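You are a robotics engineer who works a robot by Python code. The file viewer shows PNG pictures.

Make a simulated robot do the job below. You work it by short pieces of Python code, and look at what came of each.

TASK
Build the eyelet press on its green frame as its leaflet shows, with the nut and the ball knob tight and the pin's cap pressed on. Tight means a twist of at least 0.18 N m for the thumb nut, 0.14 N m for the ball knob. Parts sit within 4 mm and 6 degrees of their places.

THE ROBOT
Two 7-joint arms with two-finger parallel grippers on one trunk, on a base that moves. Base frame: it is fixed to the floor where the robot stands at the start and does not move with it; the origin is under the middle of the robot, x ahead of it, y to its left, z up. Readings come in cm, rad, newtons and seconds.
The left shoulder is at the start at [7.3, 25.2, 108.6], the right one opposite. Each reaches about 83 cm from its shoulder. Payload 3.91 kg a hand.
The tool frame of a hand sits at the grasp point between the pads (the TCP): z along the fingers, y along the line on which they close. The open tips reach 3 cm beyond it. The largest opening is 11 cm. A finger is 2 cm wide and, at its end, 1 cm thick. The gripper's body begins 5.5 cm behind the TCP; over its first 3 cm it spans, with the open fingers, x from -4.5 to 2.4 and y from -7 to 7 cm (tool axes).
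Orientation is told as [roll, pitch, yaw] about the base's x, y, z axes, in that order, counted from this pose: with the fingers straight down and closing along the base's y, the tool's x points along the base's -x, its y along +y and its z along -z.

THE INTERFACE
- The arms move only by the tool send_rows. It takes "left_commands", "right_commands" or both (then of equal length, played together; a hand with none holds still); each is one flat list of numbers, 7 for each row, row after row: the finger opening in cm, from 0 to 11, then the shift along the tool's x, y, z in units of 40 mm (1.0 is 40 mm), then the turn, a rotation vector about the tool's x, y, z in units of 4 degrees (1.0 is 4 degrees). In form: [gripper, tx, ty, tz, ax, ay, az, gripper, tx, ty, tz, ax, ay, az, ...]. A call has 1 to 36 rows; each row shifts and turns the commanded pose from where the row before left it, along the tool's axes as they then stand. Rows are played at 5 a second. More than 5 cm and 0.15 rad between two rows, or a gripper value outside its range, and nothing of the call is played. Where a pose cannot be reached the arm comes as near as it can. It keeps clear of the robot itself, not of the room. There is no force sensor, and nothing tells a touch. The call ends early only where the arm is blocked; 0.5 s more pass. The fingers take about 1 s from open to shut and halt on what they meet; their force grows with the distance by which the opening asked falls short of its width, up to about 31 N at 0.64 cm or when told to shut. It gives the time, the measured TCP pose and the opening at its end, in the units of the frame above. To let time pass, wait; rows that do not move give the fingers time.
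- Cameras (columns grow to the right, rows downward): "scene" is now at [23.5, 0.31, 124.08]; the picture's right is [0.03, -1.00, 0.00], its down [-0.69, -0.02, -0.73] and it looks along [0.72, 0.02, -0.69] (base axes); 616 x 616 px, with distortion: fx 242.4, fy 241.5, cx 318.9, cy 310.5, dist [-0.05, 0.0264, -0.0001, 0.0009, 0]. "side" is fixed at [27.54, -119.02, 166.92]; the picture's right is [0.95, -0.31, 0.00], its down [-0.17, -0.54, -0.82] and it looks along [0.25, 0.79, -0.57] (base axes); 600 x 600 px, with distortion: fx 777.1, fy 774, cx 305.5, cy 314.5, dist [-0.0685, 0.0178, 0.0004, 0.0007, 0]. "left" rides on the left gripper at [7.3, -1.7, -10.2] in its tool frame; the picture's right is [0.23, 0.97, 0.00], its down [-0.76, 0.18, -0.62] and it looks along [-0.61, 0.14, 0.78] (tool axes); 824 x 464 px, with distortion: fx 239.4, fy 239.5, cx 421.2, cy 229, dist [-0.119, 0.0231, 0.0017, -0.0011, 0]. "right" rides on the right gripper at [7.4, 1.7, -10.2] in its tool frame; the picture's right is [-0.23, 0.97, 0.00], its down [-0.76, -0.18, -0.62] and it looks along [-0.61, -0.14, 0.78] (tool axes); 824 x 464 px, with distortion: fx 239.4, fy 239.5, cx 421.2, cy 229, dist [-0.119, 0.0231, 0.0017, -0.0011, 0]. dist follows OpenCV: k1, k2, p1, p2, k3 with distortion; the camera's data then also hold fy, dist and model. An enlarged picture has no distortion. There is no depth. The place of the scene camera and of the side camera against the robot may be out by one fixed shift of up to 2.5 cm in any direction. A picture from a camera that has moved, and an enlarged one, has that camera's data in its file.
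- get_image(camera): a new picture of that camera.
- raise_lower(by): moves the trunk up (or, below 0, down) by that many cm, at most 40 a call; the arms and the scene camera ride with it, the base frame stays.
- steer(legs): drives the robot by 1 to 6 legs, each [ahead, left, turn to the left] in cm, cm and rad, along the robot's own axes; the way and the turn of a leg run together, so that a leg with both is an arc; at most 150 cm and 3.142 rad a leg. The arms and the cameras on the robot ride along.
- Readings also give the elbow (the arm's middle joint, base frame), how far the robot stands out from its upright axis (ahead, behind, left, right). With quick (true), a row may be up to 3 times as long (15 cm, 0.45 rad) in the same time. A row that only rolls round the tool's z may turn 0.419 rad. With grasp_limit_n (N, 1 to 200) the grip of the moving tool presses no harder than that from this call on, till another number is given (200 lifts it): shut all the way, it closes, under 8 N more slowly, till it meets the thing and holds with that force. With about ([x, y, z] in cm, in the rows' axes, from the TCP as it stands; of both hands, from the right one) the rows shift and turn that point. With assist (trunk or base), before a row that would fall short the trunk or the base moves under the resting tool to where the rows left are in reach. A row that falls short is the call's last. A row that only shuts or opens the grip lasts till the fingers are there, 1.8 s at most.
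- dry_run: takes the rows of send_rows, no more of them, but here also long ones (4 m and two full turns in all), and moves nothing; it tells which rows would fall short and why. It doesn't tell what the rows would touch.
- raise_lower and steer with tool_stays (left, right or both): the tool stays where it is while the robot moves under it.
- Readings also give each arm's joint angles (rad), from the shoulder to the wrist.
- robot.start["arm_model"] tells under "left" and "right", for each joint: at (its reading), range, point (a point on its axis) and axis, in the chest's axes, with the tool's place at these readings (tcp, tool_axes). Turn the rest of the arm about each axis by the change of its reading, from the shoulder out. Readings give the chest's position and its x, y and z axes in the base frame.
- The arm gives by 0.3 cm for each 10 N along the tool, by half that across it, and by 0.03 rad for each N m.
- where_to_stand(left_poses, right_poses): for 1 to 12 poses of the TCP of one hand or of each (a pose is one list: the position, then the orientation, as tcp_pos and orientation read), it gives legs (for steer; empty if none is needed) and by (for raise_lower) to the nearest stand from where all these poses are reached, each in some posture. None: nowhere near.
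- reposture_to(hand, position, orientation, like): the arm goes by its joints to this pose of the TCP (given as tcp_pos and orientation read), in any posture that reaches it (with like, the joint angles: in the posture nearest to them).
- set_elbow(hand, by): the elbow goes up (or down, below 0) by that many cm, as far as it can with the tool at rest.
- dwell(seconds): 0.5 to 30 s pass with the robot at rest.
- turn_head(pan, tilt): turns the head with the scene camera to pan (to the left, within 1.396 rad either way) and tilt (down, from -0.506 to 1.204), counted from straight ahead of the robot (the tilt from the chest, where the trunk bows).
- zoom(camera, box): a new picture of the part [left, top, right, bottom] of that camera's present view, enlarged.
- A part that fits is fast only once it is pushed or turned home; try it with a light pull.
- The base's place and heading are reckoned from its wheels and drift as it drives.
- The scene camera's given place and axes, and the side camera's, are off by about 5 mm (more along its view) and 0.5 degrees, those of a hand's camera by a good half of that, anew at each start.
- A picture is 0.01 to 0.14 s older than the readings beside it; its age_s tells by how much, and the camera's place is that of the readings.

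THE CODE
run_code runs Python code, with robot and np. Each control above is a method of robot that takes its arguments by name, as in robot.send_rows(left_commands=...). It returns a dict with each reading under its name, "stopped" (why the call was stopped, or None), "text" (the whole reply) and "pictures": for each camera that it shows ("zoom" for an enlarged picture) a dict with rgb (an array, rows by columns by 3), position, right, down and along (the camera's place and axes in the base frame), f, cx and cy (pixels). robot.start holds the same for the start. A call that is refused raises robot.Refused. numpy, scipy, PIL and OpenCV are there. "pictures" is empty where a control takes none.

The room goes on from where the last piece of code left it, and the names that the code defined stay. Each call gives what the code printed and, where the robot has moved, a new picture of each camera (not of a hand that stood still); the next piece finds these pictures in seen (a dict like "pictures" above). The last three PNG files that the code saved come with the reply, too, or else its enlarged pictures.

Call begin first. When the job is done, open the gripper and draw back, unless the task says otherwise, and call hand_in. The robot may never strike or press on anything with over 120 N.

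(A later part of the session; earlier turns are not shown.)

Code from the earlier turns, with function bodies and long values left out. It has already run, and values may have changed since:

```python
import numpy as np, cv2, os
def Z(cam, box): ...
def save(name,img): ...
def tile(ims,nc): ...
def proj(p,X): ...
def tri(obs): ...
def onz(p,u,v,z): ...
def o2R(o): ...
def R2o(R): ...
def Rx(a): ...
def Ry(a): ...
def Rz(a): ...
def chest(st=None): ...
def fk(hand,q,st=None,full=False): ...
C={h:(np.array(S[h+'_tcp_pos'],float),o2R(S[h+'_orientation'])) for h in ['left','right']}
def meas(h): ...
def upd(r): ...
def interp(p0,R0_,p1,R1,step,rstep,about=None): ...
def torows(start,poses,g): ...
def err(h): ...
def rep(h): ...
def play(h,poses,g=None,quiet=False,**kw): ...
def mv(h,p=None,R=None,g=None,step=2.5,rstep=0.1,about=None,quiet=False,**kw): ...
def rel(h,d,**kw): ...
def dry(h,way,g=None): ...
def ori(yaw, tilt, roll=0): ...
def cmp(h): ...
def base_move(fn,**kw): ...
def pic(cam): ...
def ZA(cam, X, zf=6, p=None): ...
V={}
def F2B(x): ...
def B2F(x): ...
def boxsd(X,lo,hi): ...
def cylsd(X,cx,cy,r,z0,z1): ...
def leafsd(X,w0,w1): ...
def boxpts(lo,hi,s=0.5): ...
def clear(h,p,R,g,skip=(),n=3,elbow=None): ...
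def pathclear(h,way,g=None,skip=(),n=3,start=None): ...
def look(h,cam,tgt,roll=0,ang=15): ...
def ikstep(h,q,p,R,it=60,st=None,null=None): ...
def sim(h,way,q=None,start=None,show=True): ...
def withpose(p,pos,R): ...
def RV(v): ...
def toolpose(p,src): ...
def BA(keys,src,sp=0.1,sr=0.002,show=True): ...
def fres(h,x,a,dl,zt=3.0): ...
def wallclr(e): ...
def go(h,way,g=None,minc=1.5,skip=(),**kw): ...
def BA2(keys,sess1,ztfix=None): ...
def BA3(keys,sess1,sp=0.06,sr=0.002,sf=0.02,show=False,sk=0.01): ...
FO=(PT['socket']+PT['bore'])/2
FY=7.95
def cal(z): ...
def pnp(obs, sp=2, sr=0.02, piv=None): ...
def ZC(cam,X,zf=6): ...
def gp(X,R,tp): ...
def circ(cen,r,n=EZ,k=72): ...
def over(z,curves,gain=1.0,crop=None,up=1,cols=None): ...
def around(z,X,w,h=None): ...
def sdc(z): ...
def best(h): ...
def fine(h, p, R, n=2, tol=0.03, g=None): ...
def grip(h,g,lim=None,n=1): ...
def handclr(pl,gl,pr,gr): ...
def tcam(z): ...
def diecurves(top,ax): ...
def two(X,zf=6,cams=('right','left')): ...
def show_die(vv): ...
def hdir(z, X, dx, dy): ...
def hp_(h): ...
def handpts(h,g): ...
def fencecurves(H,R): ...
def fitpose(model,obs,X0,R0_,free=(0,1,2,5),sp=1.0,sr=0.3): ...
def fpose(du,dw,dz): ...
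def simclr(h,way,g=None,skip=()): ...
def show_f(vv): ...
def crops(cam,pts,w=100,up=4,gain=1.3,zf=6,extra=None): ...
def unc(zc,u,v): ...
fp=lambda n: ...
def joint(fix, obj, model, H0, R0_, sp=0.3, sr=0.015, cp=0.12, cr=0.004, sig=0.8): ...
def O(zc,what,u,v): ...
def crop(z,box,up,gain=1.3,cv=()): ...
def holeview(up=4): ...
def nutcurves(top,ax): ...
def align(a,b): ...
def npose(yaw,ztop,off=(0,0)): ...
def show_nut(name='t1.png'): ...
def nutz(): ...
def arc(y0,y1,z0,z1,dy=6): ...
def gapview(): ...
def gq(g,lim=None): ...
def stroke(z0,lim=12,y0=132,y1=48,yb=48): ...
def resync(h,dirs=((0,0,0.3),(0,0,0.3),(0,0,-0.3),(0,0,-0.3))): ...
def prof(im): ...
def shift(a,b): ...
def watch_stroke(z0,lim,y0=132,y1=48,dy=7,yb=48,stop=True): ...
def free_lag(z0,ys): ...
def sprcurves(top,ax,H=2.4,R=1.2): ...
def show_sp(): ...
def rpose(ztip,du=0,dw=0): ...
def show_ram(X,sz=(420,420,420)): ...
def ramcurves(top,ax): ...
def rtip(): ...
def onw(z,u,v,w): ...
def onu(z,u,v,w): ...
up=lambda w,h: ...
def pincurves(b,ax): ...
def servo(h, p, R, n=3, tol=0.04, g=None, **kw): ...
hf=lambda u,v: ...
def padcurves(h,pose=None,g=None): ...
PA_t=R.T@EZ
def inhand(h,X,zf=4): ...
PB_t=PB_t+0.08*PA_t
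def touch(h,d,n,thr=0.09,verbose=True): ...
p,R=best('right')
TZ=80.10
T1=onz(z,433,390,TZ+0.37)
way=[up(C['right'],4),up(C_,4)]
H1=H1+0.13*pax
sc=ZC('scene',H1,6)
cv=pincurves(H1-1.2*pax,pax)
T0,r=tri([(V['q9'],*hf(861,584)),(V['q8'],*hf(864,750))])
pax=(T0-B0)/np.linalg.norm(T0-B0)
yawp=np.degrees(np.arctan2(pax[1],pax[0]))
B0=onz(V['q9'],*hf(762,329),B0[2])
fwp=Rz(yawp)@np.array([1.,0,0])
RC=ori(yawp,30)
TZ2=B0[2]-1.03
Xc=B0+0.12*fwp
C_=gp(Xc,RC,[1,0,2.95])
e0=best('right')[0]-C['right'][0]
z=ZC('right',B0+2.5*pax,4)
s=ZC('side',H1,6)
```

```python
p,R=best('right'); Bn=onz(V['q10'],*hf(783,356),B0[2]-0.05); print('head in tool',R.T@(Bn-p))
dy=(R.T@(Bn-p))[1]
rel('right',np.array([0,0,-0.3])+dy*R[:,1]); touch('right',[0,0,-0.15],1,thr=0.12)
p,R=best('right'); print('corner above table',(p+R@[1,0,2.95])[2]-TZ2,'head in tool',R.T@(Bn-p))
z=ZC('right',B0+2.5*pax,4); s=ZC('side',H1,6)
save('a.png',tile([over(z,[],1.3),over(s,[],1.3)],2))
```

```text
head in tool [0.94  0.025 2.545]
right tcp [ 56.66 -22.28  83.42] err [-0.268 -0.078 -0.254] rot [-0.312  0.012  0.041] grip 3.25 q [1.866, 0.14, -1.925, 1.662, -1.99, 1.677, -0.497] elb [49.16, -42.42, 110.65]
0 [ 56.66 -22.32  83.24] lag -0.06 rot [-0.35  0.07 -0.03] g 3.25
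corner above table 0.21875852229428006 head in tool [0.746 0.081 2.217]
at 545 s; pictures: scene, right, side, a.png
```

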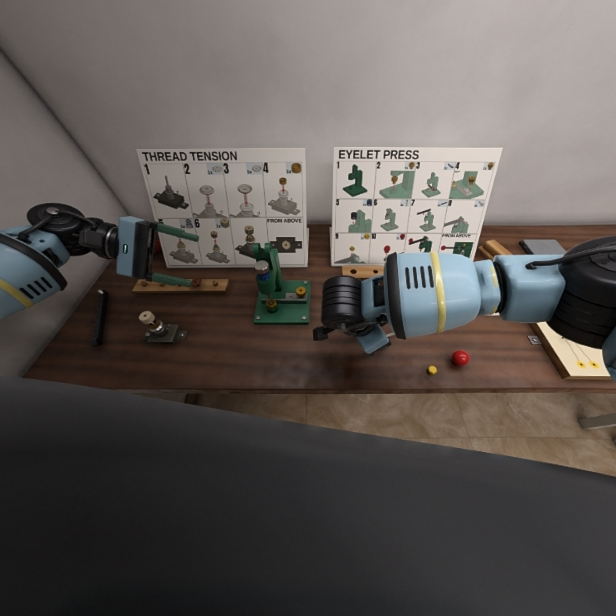

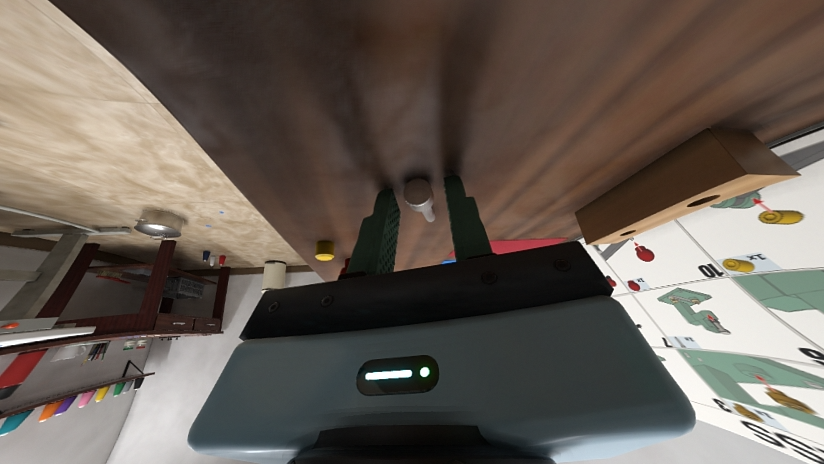

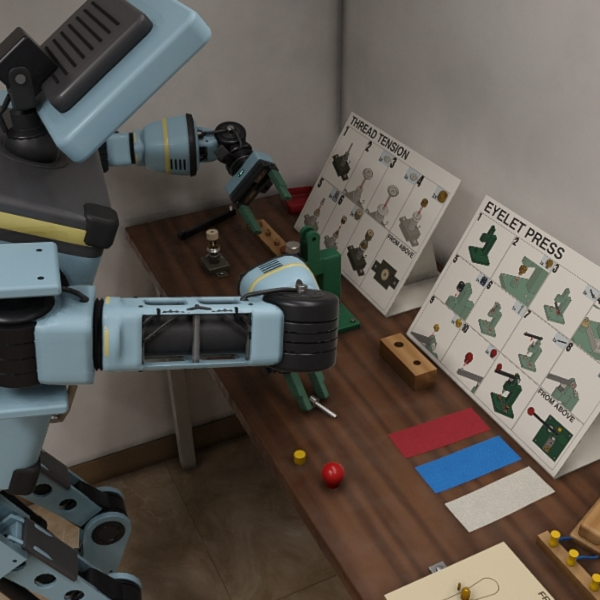

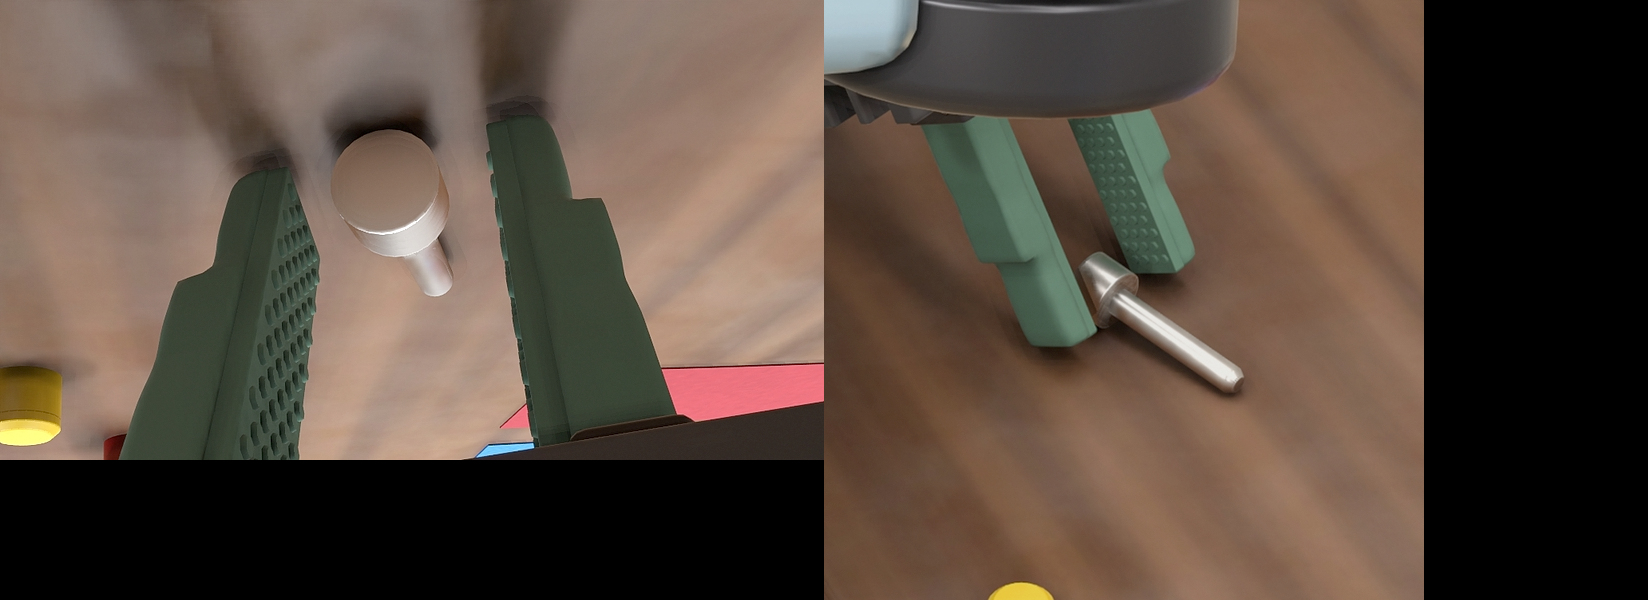

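```python
rel('right',0.15*fwp+[0,0,-0.03]+0.05*R[:,1])
grip('right',2.2,7); grip('right',0,7,n=2); grip('right',0,200,n=3)
p,R=best('right'); PB_t=R.T@(Bn-p); print(PB_t); PB_t[1]=0; PA_t=R.T@pax; print(PA_t); PA_t[1]=0
rel('right',[0,0,3],step=0.8)
z=inhand('right',PB_t+2*PA_t,5); V['q11']=z
save('a.png',over(z,pincurves(PB_t,PA_t),1.3,up=2))
p,R=best('right'); s=ZC('side',p+R@(PB_t+2*PA_t),6); save('b.png',over(s,pincurves(p+R@PB_t,R@PA_t),1.3,up=2))
```

```text
right tcp [ 56.77 -22.36  83.11] err [-0.276 -0.053 -0.383] rot [-0.212  0.069  0.098] grip 3.25 q [1.861, 0.14, -1.929, 1.655, -1.995, 1.672, -0.501] elb [48.98, -42.79, 110.78]
grip right 2.34 err [-0.266 -0.083 -0.383] [0.061 0.055 0.126]
grip right 1.73 err [-0.266 -0.083 -0.373] [0.234 0.213 0.041]
grip right 1.65 err [-0.266 -0.083 -0.373] [0.234 0.213 0.041]
[ 0.788 -0.029  2.054]
[-0.812  0.001  0.583]
right tcp [ 56.75 -22.48  86.27] err [-0.296 -0.173 -0.223] rot [0.234 0.213 0.041] grip 1.65 q [1.911, 0.166, -1.888, 1.707, -1.951, 1.709, -0.504] elb [49.28, -43.63, 112.76]
at 549 s; pictures: scene, right, side, a.png, b.png
```

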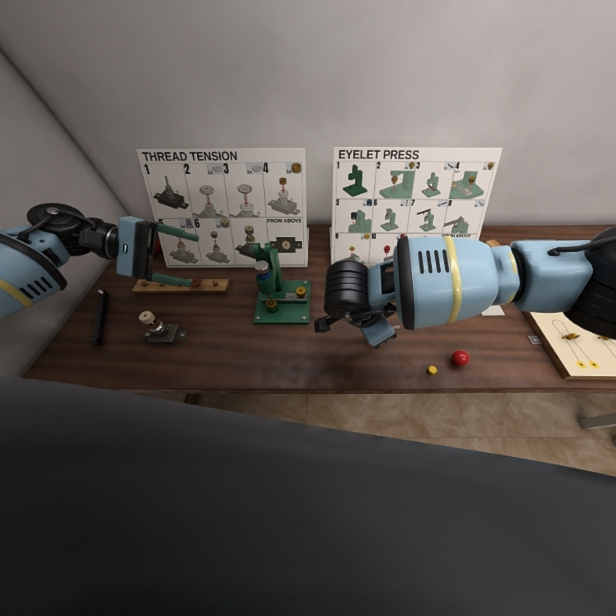

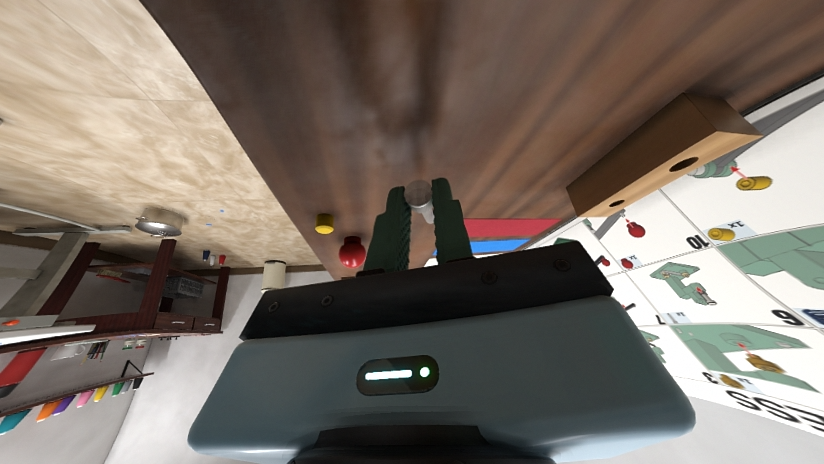

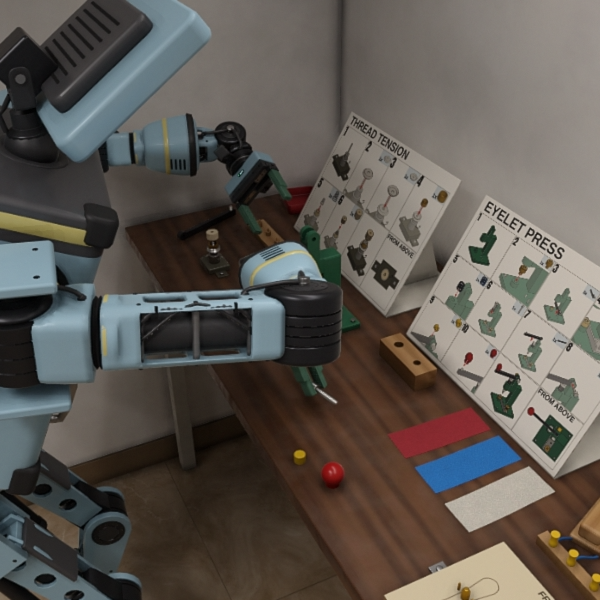

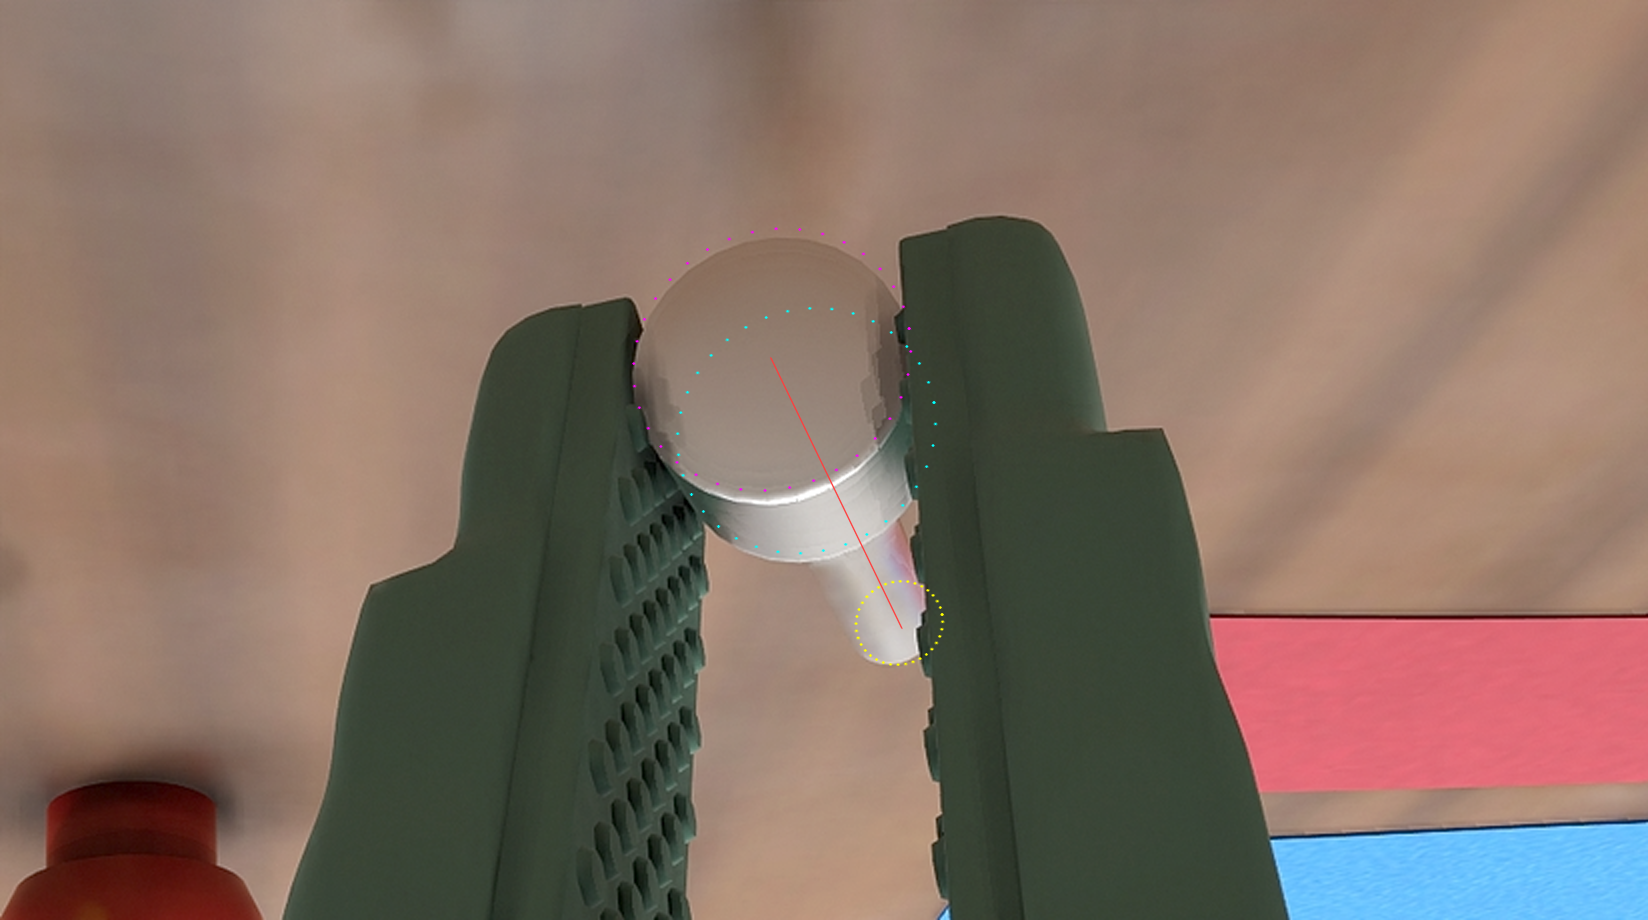

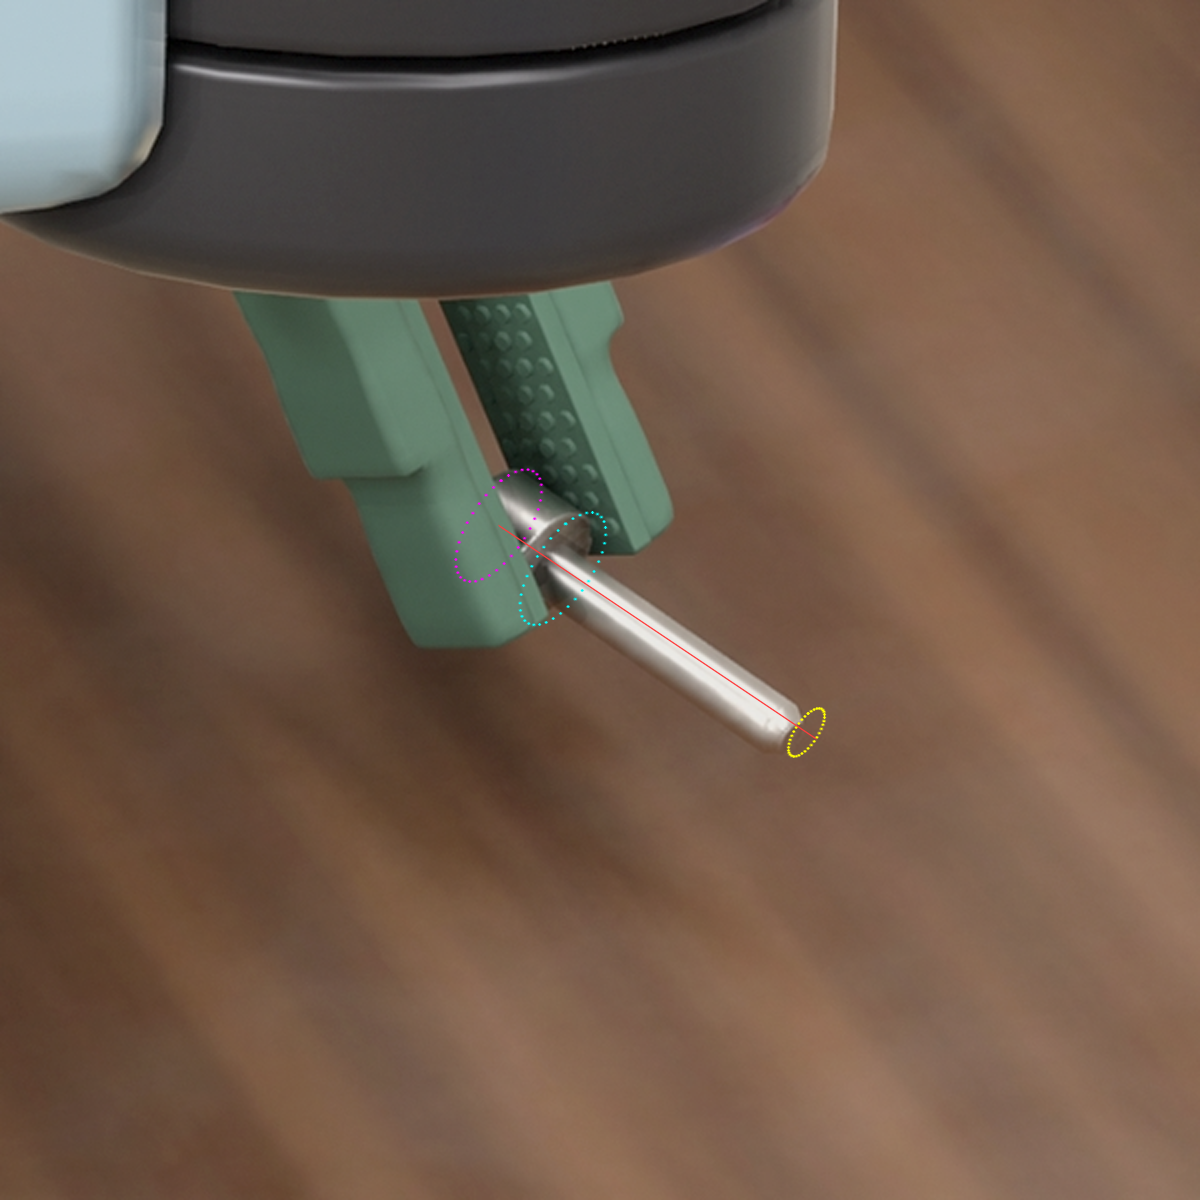

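```python
PB_t=PB_t+np.array([-0.05,0,-0.04])
tiltI=np.degrees(np.arctan2(PA_t[2],-PA_t[0])); print(tiltI)
RI=ori(FY+90,tiltI); print(B2F(FO+RI@PA_t)-B2F(FO))
PL=5.75
def pinpose(wtip,du=0,dz=0,R=None): return gp(F2B([3.7+du,wtip,16.27+dz]),RI if R is None else R,PB_t+PL*PA_t)
way=[(C['right'][0]+[0,0,10],C['right'][1]),(F2B([-6,-25,19]),ori(FY-120,10)),(F2B([-5,-24,19]),ori(FY-170,0)),(F2B([-3,-22,19]),ori(FY-220,10)),(F2B([0,-20,19]),ori(FY-270,20)),pinpose(-8)]
print(simclr('right',way)); sim('right',way+[pinpose(-1.6),pinpose(2.5)]); dry('right',way[:3]);
```

```text
35.66453852961859
[0. 1. 0.]
([(4.64, 'finger', 'table'), (10.16, 'finger', 'clevis'), (10.57, 'finger', 'spring'), (10.79, 'cam', 'table')], 0.0, array([ 1.82,  0.2 , -1.3 ,  1.2 , -1.38,  1.27,  2.34]))
 q [ 2.07  0.2  -1.75  1.78 -1.79  1.84 -0.54] elb [ 49. -44. 118.] worst 0.0
 q [ 2.02  0.3  -1.52  1.58 -1.53  1.8   0.09] elb [ 49. -48. 117.] worst 0.0
 q [ 1.99  0.36 -1.48  1.63 -1.57  1.66  0.95] elb [ 48. -50. 116.] worst 0.0
 q [ 1.96  0.28 -1.44  1.42 -1.44  1.66  1.7 ] elb [ 49. -47. 116.] worst 0.0
 q [ 1.92  0.32 -1.4   1.42 -1.46  1.43  2.51] elb [ 48. -49. 114.] worst 0.0
 q [ 1.82  0.2  -1.3   1.2  -1.38  1.27  2.34] elb [ 49. -45. 111.] worst 0.0
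 q [ 1.83  0.04 -1.32  1.08 -1.41  1.24  2.39] elb [ 49. -39. 112.] worst 0.0
 q [ 1.85 -0.07 -1.33  0.98 -1.42  1.22  2.39] elb [ 49. -35. 112.] worst 0.0
every row is in reach
at 549 s; pictures: scene, side
```

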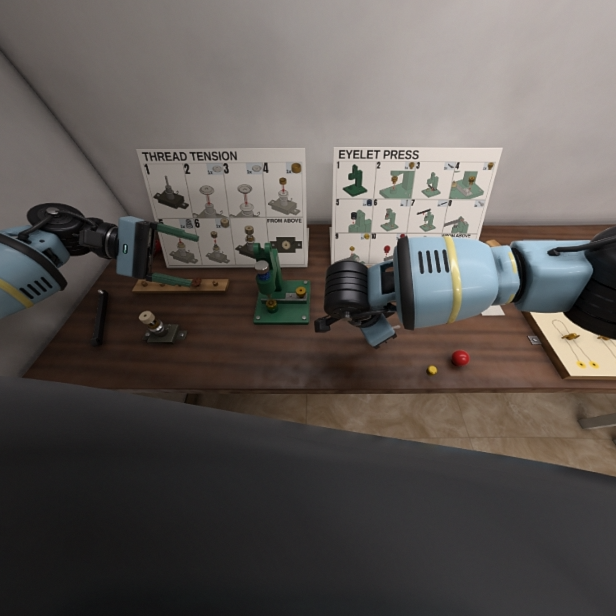

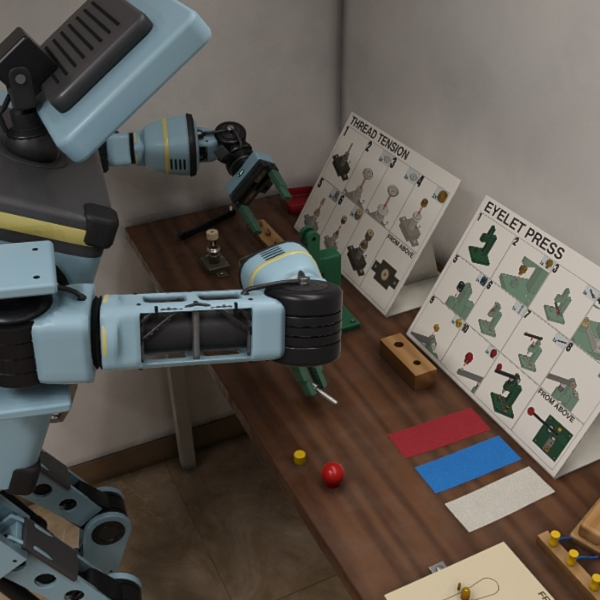

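```python
go('right',way[:3],step=2.5,rstep=0.1)
go('right',way[3:],step=2.5,rstep=0.1)
servo('right',*pinpose(-8),n=2,tol=0.08)
CHB=F2B([3.7,0,16.27]); WV=Rz(FY)@np.array([0,1.,0]); UV=Rz(FY)@np.array([1.,0,0])
def holecurves(dc=(0,0,0)): return [circ(F2B(np.array([3.7,w_,16.27])+dc),0.41,WV) for w_ in (-1.6,1.6)]+[circ(F2B(np.array([3.7,w_,16.27])+dc),1.45,WV) for w_ in (-1.6,1.6)]
def pinworld():
    p,R=best('right'); return pincurves(p+R@PB_t,R@PA_t)
z=ZC('right',CHB,4); V['r1']=z
save('a.png',over(z,holecurves()+pinworld(),1.3,up=2))
l=ZC('left',CHB-5*WV,3); V['l1']=l; save('b.png',over(l,holecurves()+pinworld(),1.3,up=2))
sc=ZC('scene',CHB-5*WV,6); s=ZC('side',CHB-5*WV,6); V['sc1']=sc; V['s1']=s; save('c.png',tile([over(x,holecurves()+pinworld(),1.3,up=1.4) for x in (sc,s)],2))
```

```text
clear [(4.64, 'finger', 'table'), (10.79, 'cam', 'table'), (11.32, 'body', 'table')]
right tcp [ 60.08 -21.64 100.27] err [-0.114 -0.259 -0.11 ] rot [-0.107  0.146 -0.04 ] grip 1.65 q [2.145, 0.363, -1.672, 1.642, -1.435, 1.517, 0.948] elb [47.97, -49.78, 120.56]
clear [(10.16, 'finger', 'clevis'), (10.57, 'finger', 'spring'), (11.02, 'finger', 'column')]
right tcp [ 67.39 -10.61  99.68] err [-0.082 -0.015 -0.036] rot [-0.09   0.034  0.174] grip 1.65 q [1.953, 0.222, -1.531, 1.201, -1.173, 1.141, 2.302] elb [49.3, -45.23, 114.68]
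servo right left over [ 0.053 -0.05   0.105] [-0.33   0.011  0.24 ]
at 560 s; pictures: scene, right, side, a.png, b.png, c.png
```

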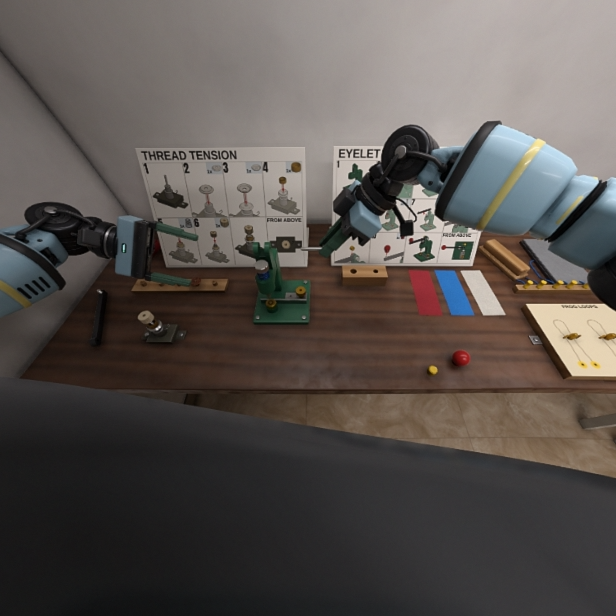

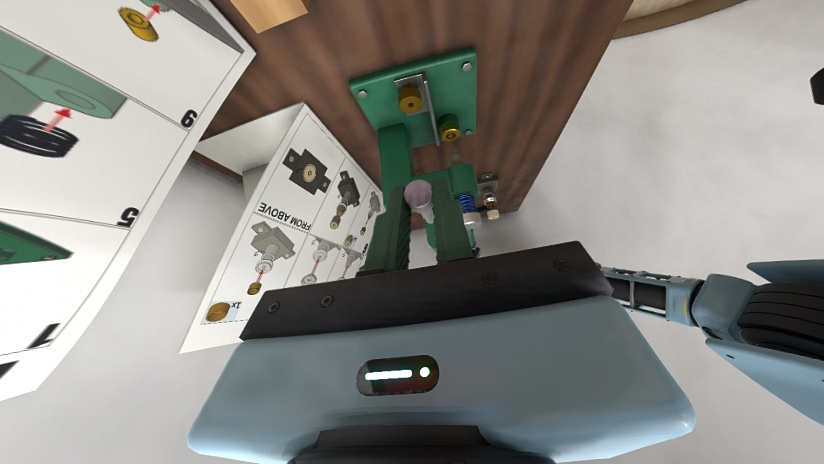

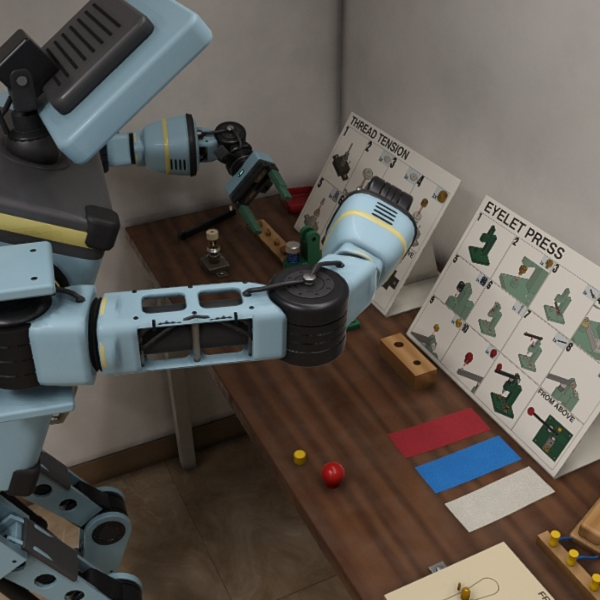

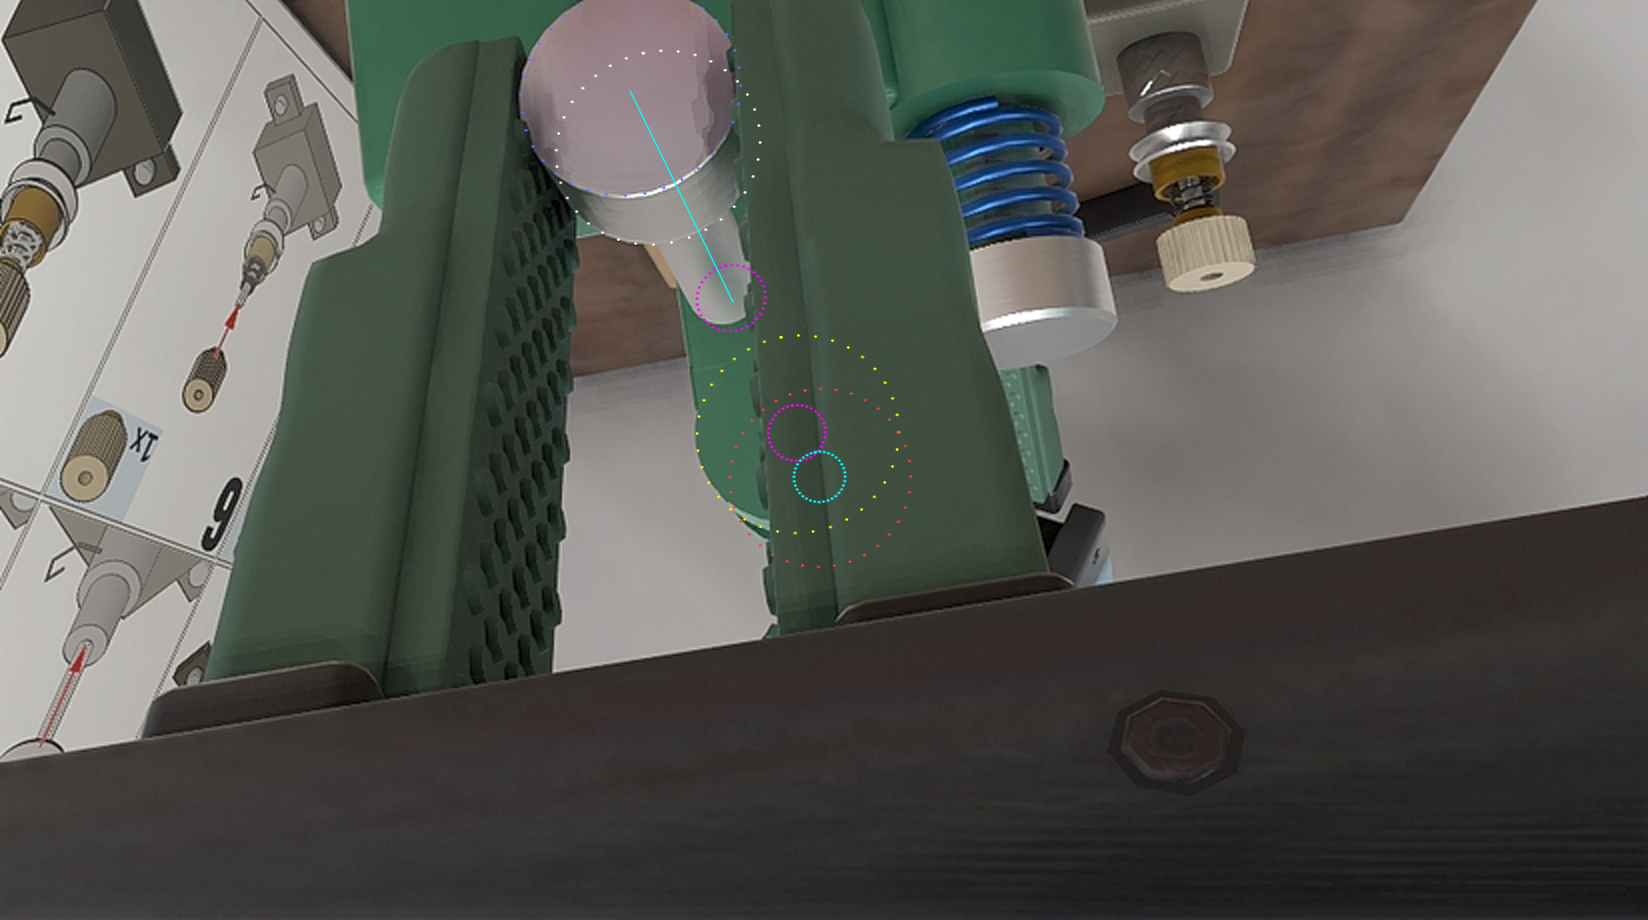

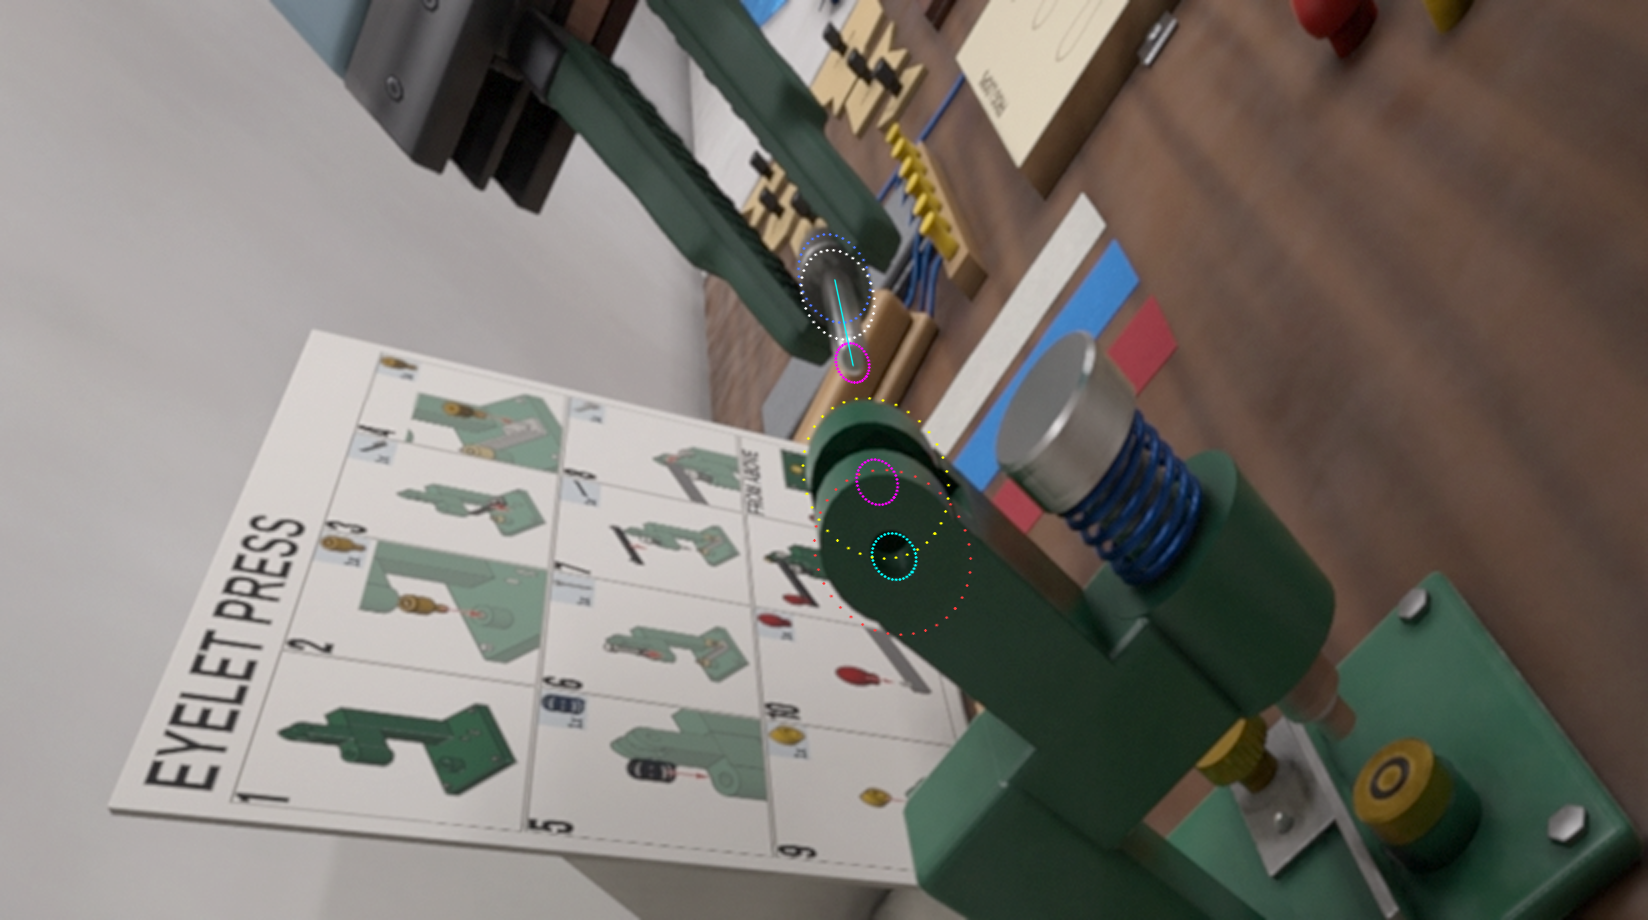

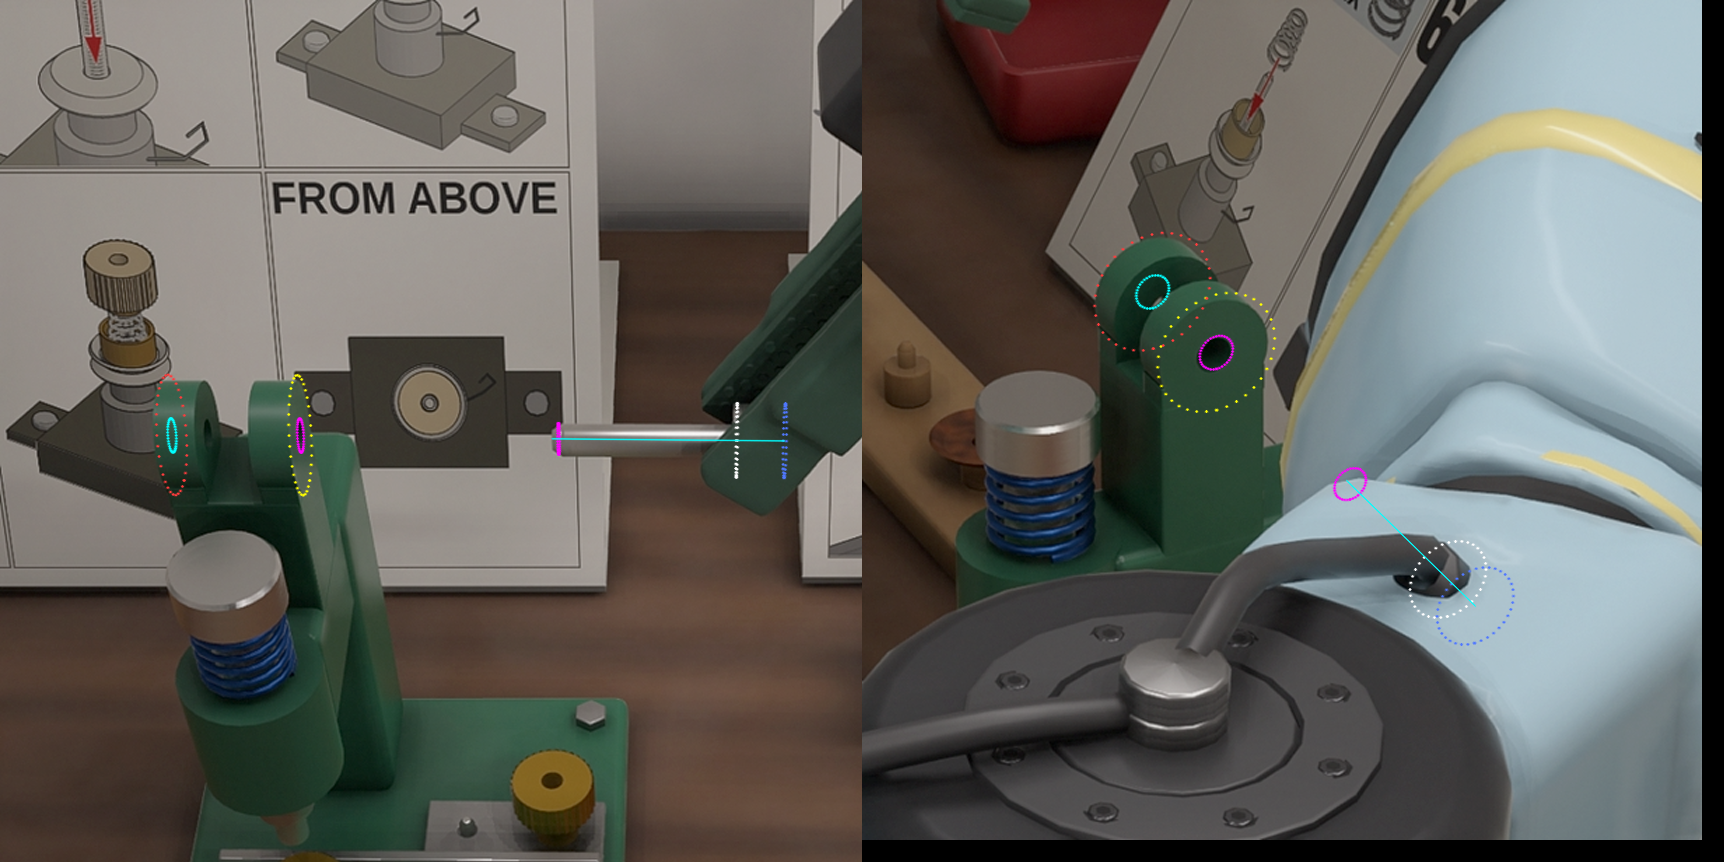

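```python
print(robot.start['arm_model']['left'].keys() if isinstance(robot.start['arm_model']['left'],dict) else '')
print([j['range'] for j in robot.start['arm_model']['left']['joints']] if 'joints' in robot.start['arm_model']['left'] else robot.start['arm_model']['left'])
rep('left')
EYE=np.array([-9.42,40.88,-0.12]); hd=23.2
LD=np.array([np.cos(np.radians(hd)),np.sin(np.radians(hd)),0])
Gp=EYE+8.3*LD; Gp[2]=-1.2+0.15
for tl in (10,15,20):
    RL=ori(FY+hd+180,tl); P_=gp(F2B(Gp),RL,[1,0,2.95])
    for sg in (1,-1):
        way=[up(C['left'],6)]
        y0=np.degrees(np.arctan2(-C['left'][1][1,0],-C['left'][1][0,0]))
        print('cur yaw',y0)
        break
    print(tl,clear('left',*P_,3.0,skip=('lever',),n=4))
z=Z('scene',[60,270,150,360]); save('a.png',z['rgb'])
print(C['left'][1])
```

```text
dict_keys(['at', 'range', 'point', 'axis', 'slides', 'tcp', 'tool_axes'])
{'at': [2.49844, 0.54315, -1.4015, 1.46782, -1.25384, 1.9621, -2.12372], 'range': [[-1.15192, 2.96706], [-0.40143, 2.56563], [-2.56563, 2.56563], [0.03491, 2.51327], [-2.86234, 2.86234], [-2.00713, 2.00713], [-3.00197, 3.00197]], 'point': [[2.0, 18.2, 0.0], [2.0, 25.2, 0.0], [7.13, 30.36, 6.84], [19.6, 39.87, 24.32], [23.27, 33.94, 31.88], [27.92, 17.52, 43.92], [30.73, 17.52, 39.19]], 'axis': [[0.0, -1.0, 0.0], [-0.8002, 0.0, 0.5998], [-0.5135, -0.5169, -0.685], [0.841, -0.1443, -0.5215], [-0.2226, 0.7862, -0.5765], [0.7307, 0.526, 0.4352], [-0.5117, 0.0, 0.8592]], 'slides': [False, False, False, False, False, False, False], 'tcp': [37.64, 17.52, 27.6], 'tool_axes': [[-0.8592, -0.0009, -0.5117], [-0.0008, 1.0, -0.0005], [0.5117, 0.0, -0.8592]]}
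left tcp [61.9  21.11 96.22] err [-0.022 -0.035 -0.168] rot [-0.174 -0.281  0.118] grip 9.05 q [1.094, 1.154, -0.693, 1.421, -0.74, 1.278, -2.489] elb [28.08, 39.52, 105.75]
cur yaw 24.04063807935951
10 [(0.1, 'finger', 'table'), (2.94, 'cam', 'wall'), (4.54, 'body', 'wall'), (4.84, 'wrist2', 'wall')]
cur yaw 24.04063807935951
15 [(0.1, 'finger', 'table'), (2.51, 'cam', 'wall'), (4.09, 'wrist2', 'wall'), (4.1, 'body', 'wall')]
cur yaw 24.04063807935951
20 [(0.1, 'finger', 'table'), (2.12, 'cam', 'wall'), (3.36, 'wrist2', 'wall'), (3.67, 'body', 'wall')]
[[-0.798 -0.581  0.16 ]
 [-0.356  0.24  -0.903]
 [ 0.486 -0.778 -0.398]]
at 560 s; pictures: a.png
```

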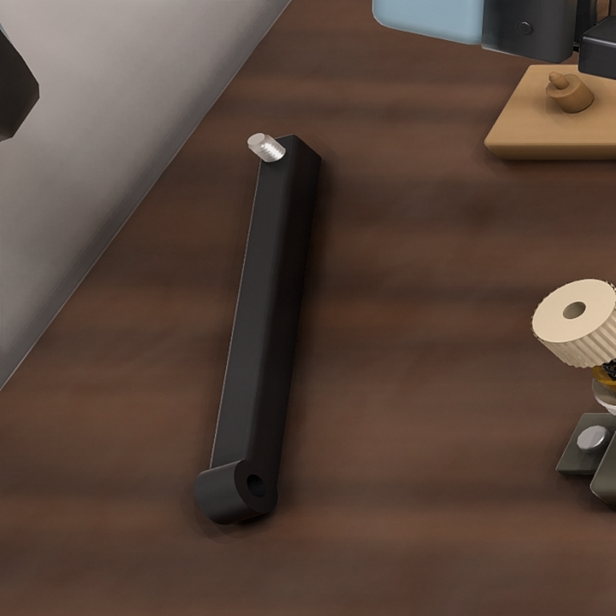

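```python
tl=12
RL=ori(FY+hd-180,tl); P_=gp(F2B(Gp),RL,[1,0,2.95])
RP=ori(FY,tl)
wayL=[(F2B([2,24,22]),ori(FY-60,35,-40)),(F2B([0,32,20]),ori(FY-90,12)),(F2B([-2,40,15]),ori(FY-135,12)),up(P_,6)]
print(simclr('left',wayL,3.0)); q=sim('left',wayL+[P_])
wayM=[up(P_,12),(F2B([-4,34,22]),ori(FY-120,tl)),(F2B([-6,22,25]),ori(FY-70,tl)),(F2B([-6,10,26]),ori(FY-20,tl)),(F2B([-5,0,24]),RP),(F2B([-5,0,18.3]),RP)]
print(); sim('left',wayM,q=q,start=P_)
for w_ in wayM[-3:]:
    print(handclr(w_,1.2,C['right'],1.7),handclr(w_,1.2,pinpose(2.5),1.7),handclr(w_,3.2,pinpose(2.5),3.5), clear('left',*w_,3))
```

```text
([(2.76, 'cam', 'wall'), (3.88, 'fore', 'wall'), (4.36, 'body', 'wall'), (4.54, 'wrist2', 'wall')], 2.8073, array([ 1.37,  1.29, -0.97,  1.19, -1.64,  1.71, -3.  ]))
 q [ 1.24  1.38 -0.62  1.76 -1.32  1.28 -3.  ] elb [ 24.  42. 112.] worst 0.0397
 q [ 1.25  1.22 -0.47  1.56 -1.62  1.88 -3.  ] elb [ 28.  41. 109.] worst 1.3071
 q [ 1.29  1.29 -0.67  1.34 -1.63  1.88 -3.  ] elb [ 27.  41. 111.] worst 2.303
 q [ 1.34  1.28 -0.92  1.19 -1.67  1.73 -3.  ] elb [ 27.  41. 110.] worst 2.8027
 q [ 1.32  1.24 -1.03  1.1  -1.62  1.58 -3.  ] elb [ 28.  40. 109.] worst 2.8557

 q [ 1.53  1.32 -1.05  1.21 -1.61  1.8  -3.  ] elb [ 27.  41. 113.] worst 2.8254
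 q [ 1.5   1.4  -0.83  1.6  -1.43  1.86 -3.  ] elb [ 25.  42. 114.] worst 2.5676
 q [ 1.19  1.18 -0.3   2.   -1.53  1.95 -3.  ] elb [ 28.  40. 108.] worst 1.5738
 q [ 1.56  0.93 -0.7   2.16 -1.69  2.01 -2.3 ] elb [ 37.  35. 109.] worst 0.2958
 q [ 1.72  0.66 -0.99  2.06 -1.8   2.01 -1.75] elb [ 44.  28. 110.] worst 0.001
 q [ 1.62  0.69 -1.05  2.09 -1.92  1.91 -1.77] elb [ 43.  29. 107.] worst 0.0
(20.88, ('body', 'back')) (12.51, ('body', 'back')) (12.26, ('finger', 'finger')) [(10.87, 'finger', 'spring'), (10.95, 'finger', 'clevis'), (13.52, 'finger', 'head')]
(10.47, ('body', 'back')) (3.46, ('body', 'body')) (2.87, ('finger', 'body')) [(6.31, 'finger', 'spring'), (6.73, 'finger', 'clevis'), (9.74, 'finger', 'head')]
(10.03, ('body', 'back')) (1.9, ('body', 'body')) (1.9, ('body', 'body')) [(2.32, 'finger', 'spring'), (4.28, 'finger', 'head'), (5.15, 'finger', 'arm')]
at 560 s; pictures: none, as the robot has not moved
```

```python
def levplan(dist,tl,flip):
    Gp=EYE+dist*LD; Gp[2]=-1.2+0.15
    if not flip: RL=ori(FY+hd+180,tl); tp=[1,0,2.95]; RP=ori(FY,tl)
    else: RL=ori(FY+hd,-tl); tp=[-1,0,2.95]; RP=ori(FY+180,-tl)
    P_=gp(F2B(Gp),RL,tp); eye_t=RL.T@(F2B(EYE)-P_[0])
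    Q_=gp(CHB,RP,eye_t)
    return P_,Q_,eye_t
lt=tcam(hp_('left'))
for dist,tl,flip in [(8.8,18,0),(8.8,12,1),(8.8,18,1),(8.0,10,1),(9.5,5,1)]:
    P_,Q_,et=levplan(dist,tl,flip)
    print(dist,tl,flip,'eye tool',et,'px',proj(lt,et),'pick',clear('left',*P_,3.0,skip=('lever','table'),n=2),'place',clear('left',*Q_,3.0,n=2))
    print('   hands',handclr(Q_,1.2,pinpose(2.5),1.7),handclr(Q_,3.2,pinpose(2.5),3.5))
    y=FY+hd+(0 if flip else 180); t_=-tl if flip else tl
    w1=[(F2B([-2,26,22]),ori(FY-10,25))]+[(F2B([-2,32,20]),ori(yy,0)) for yy in np.linspace(FY+20,y,4)]+[up(P_,6),P_]
    q=sim('left',w1,show=False); print('   q pick',np.round(q,2))
    y2=FY+(180 if flip else 0)
    w2=[up(P_,14)]+[(P_[0]*(1-a)+Q_[0]*a+[0,0,14-4*a],ori(y+(y2-y)*a,t_)) for a in (0.25,0.5,0.75,1)]+[Q_]
    q=sim('left',w2,q=q,start=P_,show=False); print('   q place',np.round(q,2))
```

```text
8.8 18 0 eye tool [-7.657 -0.     4.785] px [401.507 251.899] pick [(2.07, 'cam', 'wall'), (3.46, 'wrist2', 'wall')] place [(2.18, 'finger', 'spring'), (4.51, 'finger', 'head')]
   hands (2.59, ('body', 'body')) (2.59, ('body', 'body'))
   q pick [ 1.29  1.09 -0.84  0.89 -1.78  1.74  0.25]
   q place [ 1.93  0.78 -1.44  2.16 -1.88  1.65 -1.65]
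8.8 12 1 eye tool [ 7.801 -0.     3.87 ] px [452.989  57.353] pick [(4.17, 'body', 'wall'), (4.34, 'wrist2', 'wall')] place [(2.1, 'finger', 'spring'), (4.3, 'finger', 'head')]
   hands (1.64, ('body', 'body')) (1.64, ('body', 'body'))
   q pick [ 1.23  1.2  -0.88  1.07 -1.7   1.61 -2.8 ]
   q place [ 1.69  0.72 -1.13  2.08 -1.88  1.85  1.38]
8.8 18 1 eye tool [ 7.657 -0.     4.785] px [450.428  59.697] pick [(3.46, 'wrist2', 'wall'), (3.64, 'body', 'wall')] place [(2.18, 'finger', 'spring'), (4.51, 'finger', 'head')]
   hands (2.59, ('body', 'body')) (2.59, ('body', 'body'))
   q pick [ 1.31  1.1  -0.89  0.89 -1.75  1.73 -2.89]
   q place [ 1.67  0.73 -1.13  2.16 -1.99  1.85  1.42]
8.0 10 1 eye tool [7.04  0.    3.423] px [449.848  73.159] pick [(4.66, 'body', 'wall'), (4.95, 'wrist2', 'wall')] place [(1.38, 'finger', 'spring'), (4.03, 'finger', 'head')]
   hands (0.55, ('body', 'body')) (0.55, ('body', 'body'))
   q pick [ 1.18  1.26 -0.89  1.17 -1.67  1.55 -2.75]
   q place [ 1.7   0.71 -1.13  2.03 -1.85  1.85  1.35]
9.5 5 1 eye tool [8.545 0.    2.852] px [459.758  41.307] pick [(4.52, 'body', 'wall'), (5.12, 'wrist2', 'wall')] place [(2.69, 'finger', 'spring'), (4.35, 'finger', 'head')]
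   hands (1.27, ('body', 'body')) (1.27, ('body', 'body'))
   q pick [ 1.16  1.27 -0.88  1.2  -1.7   1.46 -2.73]
   q place [ 1.72  0.71 -1.16  2.01 -1.75  1.85  1.37]
at 560 s; pictures: none, as the robot has not moved
```

```python
P_,Q_,et=levplan(8.8,17,1)
w1=[(F2B([1,22,20]),ori(FY+5,20,0)) ,(F2B([-3,32,18]),ori(FY+25,0)),up(P_,12),up(P_,6)]
R1=C['left'][1]
print(simclr('left',w1,3.2)); sim('left',w1+[P_]); dry('left',w1+[P_]);
```

```text
([(3.35, 'fore', 'wall'), (3.6, 'wrist2', 'wall'), (3.73, 'body', 'wall'), (4.18, 'finger', 'wall')], 0.0, array([ 1.43,  1.2 , -0.97,  1.02, -1.68,  1.8 , -2.82]))
 q [ 1.52  1.26 -0.91  2.01 -1.9   1.6  -2.25] elb [ 29.  41. 112.] worst 0.0001
 q [ 1.47  1.39 -0.91  1.77 -1.63  1.73 -2.21] elb [ 25.  42. 114.] worst 0.0001
 q [ 1.54  1.23 -0.96  1.06 -1.69  1.93 -2.79] elb [ 30.  40. 112.] worst 0.0001
 q [ 1.43  1.2  -0.98  1.02 -1.67  1.8  -2.82] elb [ 30.  40. 110.] worst 0.0
 q [ 1.35  1.14 -1.01  0.92 -1.67  1.68 -2.87] elb [ 31.  39. 108.] worst 0.0
every row is in reach
at 560 s; pictures: scene, side
```

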